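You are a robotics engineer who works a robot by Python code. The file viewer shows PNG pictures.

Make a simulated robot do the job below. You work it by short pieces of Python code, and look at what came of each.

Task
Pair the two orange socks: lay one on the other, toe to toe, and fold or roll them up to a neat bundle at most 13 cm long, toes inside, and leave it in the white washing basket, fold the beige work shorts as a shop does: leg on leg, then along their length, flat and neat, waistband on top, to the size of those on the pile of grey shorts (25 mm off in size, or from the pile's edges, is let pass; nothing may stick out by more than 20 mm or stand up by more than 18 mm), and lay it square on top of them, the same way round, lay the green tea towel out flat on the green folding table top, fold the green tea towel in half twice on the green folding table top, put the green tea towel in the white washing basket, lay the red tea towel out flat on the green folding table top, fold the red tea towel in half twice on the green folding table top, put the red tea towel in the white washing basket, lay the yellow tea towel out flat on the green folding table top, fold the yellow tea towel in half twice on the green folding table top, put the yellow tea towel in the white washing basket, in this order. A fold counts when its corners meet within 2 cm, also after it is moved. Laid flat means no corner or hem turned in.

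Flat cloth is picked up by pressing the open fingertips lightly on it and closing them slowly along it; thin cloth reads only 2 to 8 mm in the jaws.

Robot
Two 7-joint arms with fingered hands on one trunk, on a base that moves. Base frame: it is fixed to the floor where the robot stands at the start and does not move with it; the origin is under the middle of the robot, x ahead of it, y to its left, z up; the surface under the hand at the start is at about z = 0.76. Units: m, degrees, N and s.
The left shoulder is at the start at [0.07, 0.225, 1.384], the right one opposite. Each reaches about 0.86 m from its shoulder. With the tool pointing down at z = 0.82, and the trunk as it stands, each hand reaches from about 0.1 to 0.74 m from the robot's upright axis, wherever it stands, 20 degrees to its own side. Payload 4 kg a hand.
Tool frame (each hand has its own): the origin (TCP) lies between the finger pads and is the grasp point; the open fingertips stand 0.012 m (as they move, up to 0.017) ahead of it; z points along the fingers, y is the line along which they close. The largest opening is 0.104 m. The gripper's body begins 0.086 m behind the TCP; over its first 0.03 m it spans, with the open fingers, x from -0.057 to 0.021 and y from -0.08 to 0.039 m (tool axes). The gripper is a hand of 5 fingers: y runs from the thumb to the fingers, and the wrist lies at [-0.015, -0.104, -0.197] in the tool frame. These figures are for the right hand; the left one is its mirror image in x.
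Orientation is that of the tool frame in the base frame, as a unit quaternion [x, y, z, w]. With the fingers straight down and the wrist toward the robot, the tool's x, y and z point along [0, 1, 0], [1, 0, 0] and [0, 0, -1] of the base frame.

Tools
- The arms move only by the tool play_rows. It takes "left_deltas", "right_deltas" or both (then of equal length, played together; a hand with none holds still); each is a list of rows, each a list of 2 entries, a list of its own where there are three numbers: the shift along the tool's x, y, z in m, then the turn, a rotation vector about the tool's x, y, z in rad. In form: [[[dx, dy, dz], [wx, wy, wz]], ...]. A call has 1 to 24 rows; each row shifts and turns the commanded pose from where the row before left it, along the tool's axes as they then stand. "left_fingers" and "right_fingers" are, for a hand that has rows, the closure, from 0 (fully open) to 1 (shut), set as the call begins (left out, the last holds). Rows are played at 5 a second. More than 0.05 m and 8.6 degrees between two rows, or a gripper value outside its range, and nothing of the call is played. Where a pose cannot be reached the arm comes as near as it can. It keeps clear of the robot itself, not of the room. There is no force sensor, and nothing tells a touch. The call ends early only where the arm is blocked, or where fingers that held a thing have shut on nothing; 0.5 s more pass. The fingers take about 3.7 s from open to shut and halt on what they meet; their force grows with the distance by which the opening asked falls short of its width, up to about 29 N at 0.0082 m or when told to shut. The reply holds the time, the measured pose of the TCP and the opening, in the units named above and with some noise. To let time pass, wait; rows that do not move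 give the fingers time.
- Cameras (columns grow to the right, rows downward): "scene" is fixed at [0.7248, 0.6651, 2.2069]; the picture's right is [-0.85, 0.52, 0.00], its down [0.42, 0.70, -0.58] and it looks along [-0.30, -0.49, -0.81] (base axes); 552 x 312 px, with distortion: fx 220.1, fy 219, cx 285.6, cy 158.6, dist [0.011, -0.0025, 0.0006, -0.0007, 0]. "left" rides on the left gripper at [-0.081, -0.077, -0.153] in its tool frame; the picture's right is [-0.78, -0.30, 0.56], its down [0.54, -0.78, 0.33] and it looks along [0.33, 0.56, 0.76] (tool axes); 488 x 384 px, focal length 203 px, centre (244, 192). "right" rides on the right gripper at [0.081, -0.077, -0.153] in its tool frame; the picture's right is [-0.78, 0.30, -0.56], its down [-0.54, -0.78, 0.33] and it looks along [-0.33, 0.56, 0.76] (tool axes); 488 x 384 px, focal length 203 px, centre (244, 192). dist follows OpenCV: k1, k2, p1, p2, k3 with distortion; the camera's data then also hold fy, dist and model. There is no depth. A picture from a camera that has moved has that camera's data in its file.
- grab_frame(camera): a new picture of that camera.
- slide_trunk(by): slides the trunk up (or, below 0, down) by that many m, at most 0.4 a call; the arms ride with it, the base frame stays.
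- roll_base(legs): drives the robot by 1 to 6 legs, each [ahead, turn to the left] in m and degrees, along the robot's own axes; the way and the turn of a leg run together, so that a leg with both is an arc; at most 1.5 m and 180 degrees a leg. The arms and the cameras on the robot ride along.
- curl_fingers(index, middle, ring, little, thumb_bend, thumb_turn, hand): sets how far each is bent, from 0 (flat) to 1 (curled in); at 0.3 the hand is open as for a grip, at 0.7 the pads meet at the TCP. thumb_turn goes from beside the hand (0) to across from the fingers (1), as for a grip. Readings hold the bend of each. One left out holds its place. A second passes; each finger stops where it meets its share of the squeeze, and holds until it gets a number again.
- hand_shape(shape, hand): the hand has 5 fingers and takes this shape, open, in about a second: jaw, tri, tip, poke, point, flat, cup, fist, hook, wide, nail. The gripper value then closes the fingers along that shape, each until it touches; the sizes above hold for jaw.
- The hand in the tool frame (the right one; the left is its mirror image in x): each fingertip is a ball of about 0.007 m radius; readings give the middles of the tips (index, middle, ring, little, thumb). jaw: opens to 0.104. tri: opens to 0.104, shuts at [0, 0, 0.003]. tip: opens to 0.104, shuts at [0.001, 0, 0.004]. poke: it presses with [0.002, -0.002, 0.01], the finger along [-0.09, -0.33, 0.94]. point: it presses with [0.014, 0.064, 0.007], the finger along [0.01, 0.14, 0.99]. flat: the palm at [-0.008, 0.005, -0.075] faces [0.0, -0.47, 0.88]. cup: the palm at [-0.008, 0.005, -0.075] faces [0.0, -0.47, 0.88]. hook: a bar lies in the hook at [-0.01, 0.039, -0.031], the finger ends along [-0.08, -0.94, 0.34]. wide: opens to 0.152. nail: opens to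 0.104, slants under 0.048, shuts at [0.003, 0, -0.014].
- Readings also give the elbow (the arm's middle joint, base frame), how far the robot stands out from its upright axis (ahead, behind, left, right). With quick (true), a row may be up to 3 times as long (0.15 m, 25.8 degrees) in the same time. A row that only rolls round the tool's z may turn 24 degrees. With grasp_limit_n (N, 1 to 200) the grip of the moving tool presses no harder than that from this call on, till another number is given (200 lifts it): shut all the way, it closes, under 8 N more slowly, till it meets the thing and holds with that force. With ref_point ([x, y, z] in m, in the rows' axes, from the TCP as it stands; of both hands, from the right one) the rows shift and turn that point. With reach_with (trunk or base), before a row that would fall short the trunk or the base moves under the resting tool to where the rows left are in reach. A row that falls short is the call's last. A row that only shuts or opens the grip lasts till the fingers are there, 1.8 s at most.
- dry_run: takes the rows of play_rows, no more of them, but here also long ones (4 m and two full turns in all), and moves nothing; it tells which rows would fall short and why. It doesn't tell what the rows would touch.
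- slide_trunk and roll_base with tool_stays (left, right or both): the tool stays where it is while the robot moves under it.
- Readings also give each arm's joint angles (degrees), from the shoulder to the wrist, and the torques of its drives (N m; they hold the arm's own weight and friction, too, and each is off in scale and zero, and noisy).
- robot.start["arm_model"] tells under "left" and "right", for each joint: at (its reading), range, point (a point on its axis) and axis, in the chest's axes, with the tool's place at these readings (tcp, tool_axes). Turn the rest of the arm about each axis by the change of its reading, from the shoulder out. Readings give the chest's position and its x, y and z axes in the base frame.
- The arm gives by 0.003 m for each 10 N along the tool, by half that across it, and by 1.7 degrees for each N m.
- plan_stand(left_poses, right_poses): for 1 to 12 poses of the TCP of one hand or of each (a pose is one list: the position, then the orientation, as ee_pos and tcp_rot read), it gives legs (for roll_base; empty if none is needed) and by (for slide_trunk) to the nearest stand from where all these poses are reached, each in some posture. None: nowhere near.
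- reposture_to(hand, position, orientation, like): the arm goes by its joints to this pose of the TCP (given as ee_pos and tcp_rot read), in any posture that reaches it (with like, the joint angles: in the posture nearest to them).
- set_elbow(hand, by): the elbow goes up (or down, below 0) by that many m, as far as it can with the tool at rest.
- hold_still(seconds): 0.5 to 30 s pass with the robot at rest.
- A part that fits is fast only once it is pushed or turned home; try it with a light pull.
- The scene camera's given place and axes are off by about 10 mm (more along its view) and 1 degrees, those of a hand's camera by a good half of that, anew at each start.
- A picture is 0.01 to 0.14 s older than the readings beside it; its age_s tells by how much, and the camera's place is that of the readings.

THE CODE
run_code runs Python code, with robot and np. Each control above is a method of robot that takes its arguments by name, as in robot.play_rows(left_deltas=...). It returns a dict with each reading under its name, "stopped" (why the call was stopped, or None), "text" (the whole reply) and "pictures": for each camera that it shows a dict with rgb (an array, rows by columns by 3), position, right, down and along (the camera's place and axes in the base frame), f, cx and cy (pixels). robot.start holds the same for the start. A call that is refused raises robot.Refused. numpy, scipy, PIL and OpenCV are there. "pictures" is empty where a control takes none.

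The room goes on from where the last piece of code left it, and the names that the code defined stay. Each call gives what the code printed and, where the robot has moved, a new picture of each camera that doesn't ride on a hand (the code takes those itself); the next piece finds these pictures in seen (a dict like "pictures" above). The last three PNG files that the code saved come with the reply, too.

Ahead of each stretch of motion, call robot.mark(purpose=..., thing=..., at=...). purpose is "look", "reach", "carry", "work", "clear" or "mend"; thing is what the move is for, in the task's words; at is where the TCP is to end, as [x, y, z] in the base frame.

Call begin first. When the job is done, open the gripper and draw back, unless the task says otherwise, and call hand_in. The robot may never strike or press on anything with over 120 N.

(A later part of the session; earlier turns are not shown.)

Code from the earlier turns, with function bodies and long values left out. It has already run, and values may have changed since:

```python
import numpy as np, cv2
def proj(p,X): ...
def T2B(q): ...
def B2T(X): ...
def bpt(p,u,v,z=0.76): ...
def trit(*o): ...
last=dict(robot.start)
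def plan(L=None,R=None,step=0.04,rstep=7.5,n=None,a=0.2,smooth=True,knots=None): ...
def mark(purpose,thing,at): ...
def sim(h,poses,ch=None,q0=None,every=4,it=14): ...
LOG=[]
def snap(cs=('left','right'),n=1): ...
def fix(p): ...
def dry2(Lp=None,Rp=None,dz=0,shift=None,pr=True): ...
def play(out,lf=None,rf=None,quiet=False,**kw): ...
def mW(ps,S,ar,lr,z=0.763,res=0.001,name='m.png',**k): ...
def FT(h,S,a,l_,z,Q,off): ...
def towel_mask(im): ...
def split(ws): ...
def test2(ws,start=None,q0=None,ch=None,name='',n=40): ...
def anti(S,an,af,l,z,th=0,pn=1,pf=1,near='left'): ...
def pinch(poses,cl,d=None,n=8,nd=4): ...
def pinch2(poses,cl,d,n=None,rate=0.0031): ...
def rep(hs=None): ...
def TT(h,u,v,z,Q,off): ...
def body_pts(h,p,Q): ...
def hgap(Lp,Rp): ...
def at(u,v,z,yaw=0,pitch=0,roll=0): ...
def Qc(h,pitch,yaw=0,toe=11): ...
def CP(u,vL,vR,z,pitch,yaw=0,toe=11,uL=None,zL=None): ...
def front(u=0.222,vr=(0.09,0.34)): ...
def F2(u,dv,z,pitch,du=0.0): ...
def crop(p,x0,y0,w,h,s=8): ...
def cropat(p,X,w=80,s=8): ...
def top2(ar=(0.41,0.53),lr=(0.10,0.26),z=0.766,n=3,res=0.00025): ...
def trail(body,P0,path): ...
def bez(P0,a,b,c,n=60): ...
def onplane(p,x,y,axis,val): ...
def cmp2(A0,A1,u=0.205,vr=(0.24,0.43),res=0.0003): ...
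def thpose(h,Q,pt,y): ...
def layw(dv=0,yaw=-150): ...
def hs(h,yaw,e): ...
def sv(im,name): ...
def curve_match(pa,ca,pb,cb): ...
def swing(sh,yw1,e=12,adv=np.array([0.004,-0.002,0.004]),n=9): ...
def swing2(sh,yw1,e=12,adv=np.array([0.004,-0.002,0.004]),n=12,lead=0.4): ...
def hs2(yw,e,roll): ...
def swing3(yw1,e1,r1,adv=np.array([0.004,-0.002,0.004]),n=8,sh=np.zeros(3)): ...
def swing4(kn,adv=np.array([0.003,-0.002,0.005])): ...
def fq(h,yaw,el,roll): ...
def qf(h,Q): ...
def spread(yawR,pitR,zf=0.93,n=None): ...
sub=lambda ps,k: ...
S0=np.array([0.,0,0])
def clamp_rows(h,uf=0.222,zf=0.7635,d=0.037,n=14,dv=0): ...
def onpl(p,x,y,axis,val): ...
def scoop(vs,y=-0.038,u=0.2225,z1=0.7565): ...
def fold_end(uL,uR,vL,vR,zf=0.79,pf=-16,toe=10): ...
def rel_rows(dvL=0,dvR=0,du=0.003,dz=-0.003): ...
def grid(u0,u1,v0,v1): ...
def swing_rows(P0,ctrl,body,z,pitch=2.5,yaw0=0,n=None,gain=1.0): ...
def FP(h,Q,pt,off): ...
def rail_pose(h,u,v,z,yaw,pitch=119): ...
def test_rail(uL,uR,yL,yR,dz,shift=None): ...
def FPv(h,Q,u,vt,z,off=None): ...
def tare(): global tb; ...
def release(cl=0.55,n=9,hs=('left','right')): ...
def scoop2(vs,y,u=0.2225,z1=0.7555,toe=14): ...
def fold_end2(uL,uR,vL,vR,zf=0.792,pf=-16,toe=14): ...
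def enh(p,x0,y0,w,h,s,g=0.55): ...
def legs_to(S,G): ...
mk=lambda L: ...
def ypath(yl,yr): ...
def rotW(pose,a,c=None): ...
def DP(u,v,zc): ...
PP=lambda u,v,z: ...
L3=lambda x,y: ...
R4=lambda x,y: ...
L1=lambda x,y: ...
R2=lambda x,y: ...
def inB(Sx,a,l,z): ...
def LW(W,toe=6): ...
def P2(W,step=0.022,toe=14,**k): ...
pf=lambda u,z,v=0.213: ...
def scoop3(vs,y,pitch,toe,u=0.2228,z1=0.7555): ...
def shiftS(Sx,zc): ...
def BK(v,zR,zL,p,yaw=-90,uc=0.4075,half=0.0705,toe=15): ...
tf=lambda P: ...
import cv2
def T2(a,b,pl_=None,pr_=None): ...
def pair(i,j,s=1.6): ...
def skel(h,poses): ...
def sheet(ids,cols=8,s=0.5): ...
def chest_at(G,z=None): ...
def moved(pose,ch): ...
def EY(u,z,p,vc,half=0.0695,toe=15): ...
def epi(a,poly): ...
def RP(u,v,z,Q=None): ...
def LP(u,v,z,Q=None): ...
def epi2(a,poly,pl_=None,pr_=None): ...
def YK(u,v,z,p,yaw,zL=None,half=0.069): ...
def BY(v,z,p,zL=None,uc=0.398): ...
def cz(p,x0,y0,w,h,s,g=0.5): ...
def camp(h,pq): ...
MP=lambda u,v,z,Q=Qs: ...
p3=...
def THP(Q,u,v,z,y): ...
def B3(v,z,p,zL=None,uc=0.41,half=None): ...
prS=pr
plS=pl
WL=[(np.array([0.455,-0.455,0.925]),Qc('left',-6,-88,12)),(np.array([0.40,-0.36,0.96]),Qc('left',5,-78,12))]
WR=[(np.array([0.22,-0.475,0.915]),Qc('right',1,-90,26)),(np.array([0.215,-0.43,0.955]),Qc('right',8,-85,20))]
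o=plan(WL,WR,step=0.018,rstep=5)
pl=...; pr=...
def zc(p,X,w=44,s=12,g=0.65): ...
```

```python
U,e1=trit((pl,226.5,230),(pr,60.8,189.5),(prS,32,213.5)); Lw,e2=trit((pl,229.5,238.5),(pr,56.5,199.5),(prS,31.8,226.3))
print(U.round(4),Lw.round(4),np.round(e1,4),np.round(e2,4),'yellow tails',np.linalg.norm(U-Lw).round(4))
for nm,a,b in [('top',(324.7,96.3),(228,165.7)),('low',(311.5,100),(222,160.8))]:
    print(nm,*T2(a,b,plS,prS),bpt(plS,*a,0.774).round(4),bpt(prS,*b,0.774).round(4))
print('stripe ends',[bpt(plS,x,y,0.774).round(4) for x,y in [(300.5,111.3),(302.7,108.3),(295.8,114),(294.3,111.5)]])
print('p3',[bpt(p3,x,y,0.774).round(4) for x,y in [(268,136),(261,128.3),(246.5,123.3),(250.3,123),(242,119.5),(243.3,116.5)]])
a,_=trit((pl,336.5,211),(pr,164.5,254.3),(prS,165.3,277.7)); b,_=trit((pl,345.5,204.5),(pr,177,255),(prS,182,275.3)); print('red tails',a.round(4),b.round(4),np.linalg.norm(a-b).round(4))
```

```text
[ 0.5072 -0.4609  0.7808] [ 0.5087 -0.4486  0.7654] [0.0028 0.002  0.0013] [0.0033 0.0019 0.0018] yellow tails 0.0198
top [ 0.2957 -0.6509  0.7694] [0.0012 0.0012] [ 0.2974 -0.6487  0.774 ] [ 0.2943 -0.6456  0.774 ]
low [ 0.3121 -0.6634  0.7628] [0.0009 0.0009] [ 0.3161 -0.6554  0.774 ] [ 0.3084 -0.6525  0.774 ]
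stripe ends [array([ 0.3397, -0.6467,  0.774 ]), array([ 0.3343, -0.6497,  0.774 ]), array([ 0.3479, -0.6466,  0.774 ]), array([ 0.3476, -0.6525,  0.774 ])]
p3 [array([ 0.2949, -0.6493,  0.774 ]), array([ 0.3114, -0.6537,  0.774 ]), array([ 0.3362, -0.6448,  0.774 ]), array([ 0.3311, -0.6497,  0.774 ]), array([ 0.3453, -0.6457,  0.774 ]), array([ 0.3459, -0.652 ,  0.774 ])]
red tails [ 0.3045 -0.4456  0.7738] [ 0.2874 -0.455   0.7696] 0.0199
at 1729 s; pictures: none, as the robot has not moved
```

```python
X=T2B([0.31,-0.65,0.775]); c=[]
for p in LOG[930:]:
    if p['cam']=='scene': continue
    d=np.linalg.norm(p['position']-X); x,y=proj(p,X)
    if d<0.32 and 15<x<473 and 15<y<369 and (X-p['position'])@p['along']>0: c.append((p['id'],p['cam'],round(float(d),3),B2T(p['position']).round(3).tolist(),int(x),int(y)))
for a in c: print(a)
```

```text
(1012, 'right', 0.258, [0.379, -0.539, 0.998], 265, 214)
(1013, 'left', 0.286, [0.435, -0.541, 1.008], 371, 147)
(1014, 'right', 0.258, [0.379, -0.539, 0.998], 265, 214)
(1015, 'left', 0.286, [0.435, -0.541, 1.008], 371, 147)
(1016, 'left', 0.286, [0.435, -0.541, 1.008], 371, 147)
(1017, 'right', 0.258, [0.379, -0.539, 0.998], 265, 214)
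(1019, 'right', 0.258, [0.379, -0.539, 0.998], 265, 214)
(1020, 'left', 0.286, [0.435, -0.541, 1.008], 371, 147)
(1044, 'right', 0.279, [0.4, -0.475, 0.973], 290, 144)
(1046, 'right', 0.306, [0.399, -0.435, 0.973], 299, 122)
(1048, 'right', 0.299, [0.397, -0.449, 0.978], 320, 97)
(1049, 'left', 0.29, [0.429, -0.506, 0.996], 397, 121)
(1051, 'left', 0.29, [0.429, -0.506, 0.996], 397, 121)
(1053, 'left', 0.279, [0.423, -0.481, 0.966], 363, 65)
(1055, 'left', 0.277, [0.432, -0.522, 0.988], 395, 98)
(1057, 'left', 0.251, [0.429, -0.52, 0.955], 397, 72)
(1059, 'left', 0.253, [0.415, -0.507, 0.956], 367, 55)
(1063, 'left', 0.282, [0.46, -0.478, 0.94], 319, 74)
(1065, 'left', 0.295, [0.448, -0.474, 0.967], 327, 84)
(1067, 'left', 0.287, [0.419, -0.473, 0.973], 343, 83)
(1069, 'left', 0.288, [0.401, -0.458, 0.969], 354, 57)
(1071, 'left', 0.276, [0.414, -0.454, 0.939], 366, 44)
(1078, 'right', 0.297, [0.389, -0.441, 0.97], 314, 103)
(1080, 'right', 0.293, [0.398, -0.443, 0.962], 310, 104)
(1083, 'right', 0.295, [0.409, -0.442, 0.959], 318, 107)
(1123, 'left', 0.293, [0.427, -0.516, 1.008], 329, 74)
(1124, 'left', 0.293, [0.427, -0.516, 1.008], 329, 74)
(1125, 'right', 0.281, [0.369, -0.518, 1.016], 285, 149)
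(1126, 'left', 0.293, [0.427, -0.516, 1.008], 329, 74)
(1127, 'right', 0.281, [0.369, -0.518, 1.016], 285, 149)
(1128, 'left', 0.29, [0.447, -0.549, 1.011], 355, 74)
(1129, 'left', 0.29, [0.447, -0.549, 1.011], 355, 74)
(1130, 'right', 0.264, [0.389, -0.554, 1.008], 300, 164)
(1131, 'left', 0.29, [0.447, -0.549, 1.011], 355, 74)
(1132, 'right', 0.264, [0.389, -0.554, 1.008], 300, 164)
(1134, 'left', 0.29, [0.447, -0.549, 1.011], 355, 74)
(1135, 'right', 0.264, [0.389, -0.554, 1.008], 300, 164)
(1136, 'right', 0.264, [0.389, -0.554, 1.008], 300, 164)
(1172, 'right', 0.297, [0.402, -0.452, 0.976], 326, 98)
(1173, 'right', 0.29, [0.391, -0.453, 0.972], 321, 92)
at 1729 s; pictures: none, as the robot has not moved
```

```python
ids=[1136,1134,1173,1207,1208,1044]
def ort(p,z=0.776,ur=(0.28,0.36),vr=(-0.675,-0.625),res=0.00015,g=0.55):
    us=np.arange(ur[1],ur[0],-res); vs=np.arange(vr[1],vr[0],-res)
    UU,VV=np.meshgrid(us,vs,indexing='ij'); Pts=np.stack([UU,VV,np.full_like(UU,z)],-1).reshape(-1,3)
    Pb=T2B(Pts); d=Pb-p['position']; zc_=d@p['along']; x=p['cx']+p['f']*(d@p['right'])/zc_; y=p['cy']+p['f']*(d@p['down'])/zc_
    x0,y0=proj(p,Pb[0]); x+=x0-x[0]; y+=y0-y[0]
    im=cv2.remap(p['rgb'],x.reshape(UU.shape).astype(np.float32),y.reshape(UU.shape).astype(np.float32),cv2.INTER_LANCZOS4)
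    im=((im/255.)**g*255).astype(np.uint8); lab=cv2.cvtColor(im,cv2.COLOR_RGB2LAB); lab[...,0]=cv2.createCLAHE(3.0,(2,2)).apply(lab[...,0]); im=cv2.cvtColor(lab,cv2.COLOR_LAB2RGB)
    for u in np.arange(0.29,0.36,0.01): r=int((ur[1]-u)/res); cv2.line(im,(0,r),(12,r),(255,255,0),1); cv2.putText(im,'%.2f'%u,(14,r+4),0,0.4,(255,255,0),1)
    for v in np.arange(-0.63,-0.675,-0.01): c_=int((vr[1]-v)/res); cv2.line(im,(c_,0),(c_,12),(0,0,255),1); cv2.putText(im,'%.2f'%v,(c_-18,24),0,0.4,(0,0,255),1)
    cv2.putText(im,str(p['id']),(200,520),0,0.7,(255,0,0),2)
    return im
ims=[ort(LOG[i]) for i in ids]
sv(np.vstack([np.hstack(ims[:3]),np.hstack(ims[3:])]),'a.png')
```

```text
at 1729 s; pictures: a.png
```

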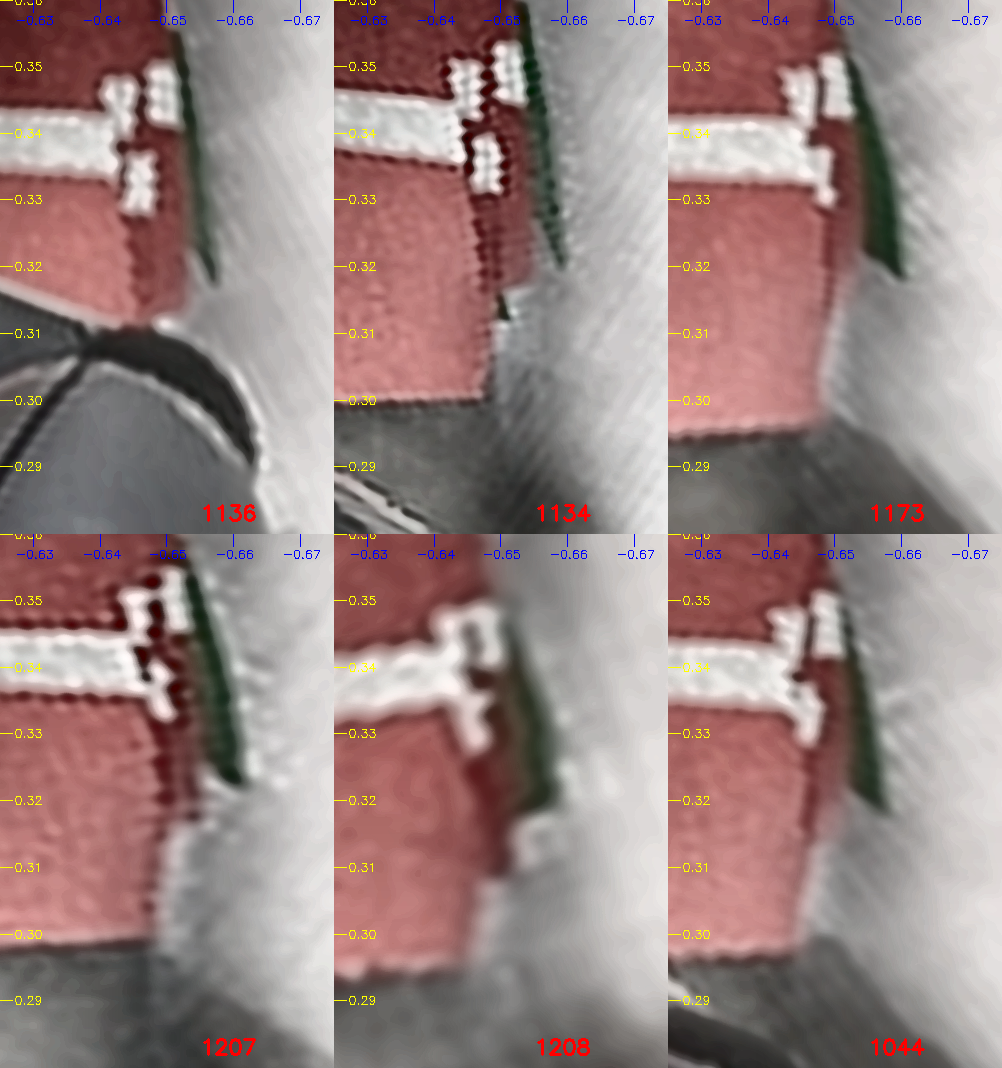

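Request:
hand_in()

```text
Handed in.
```

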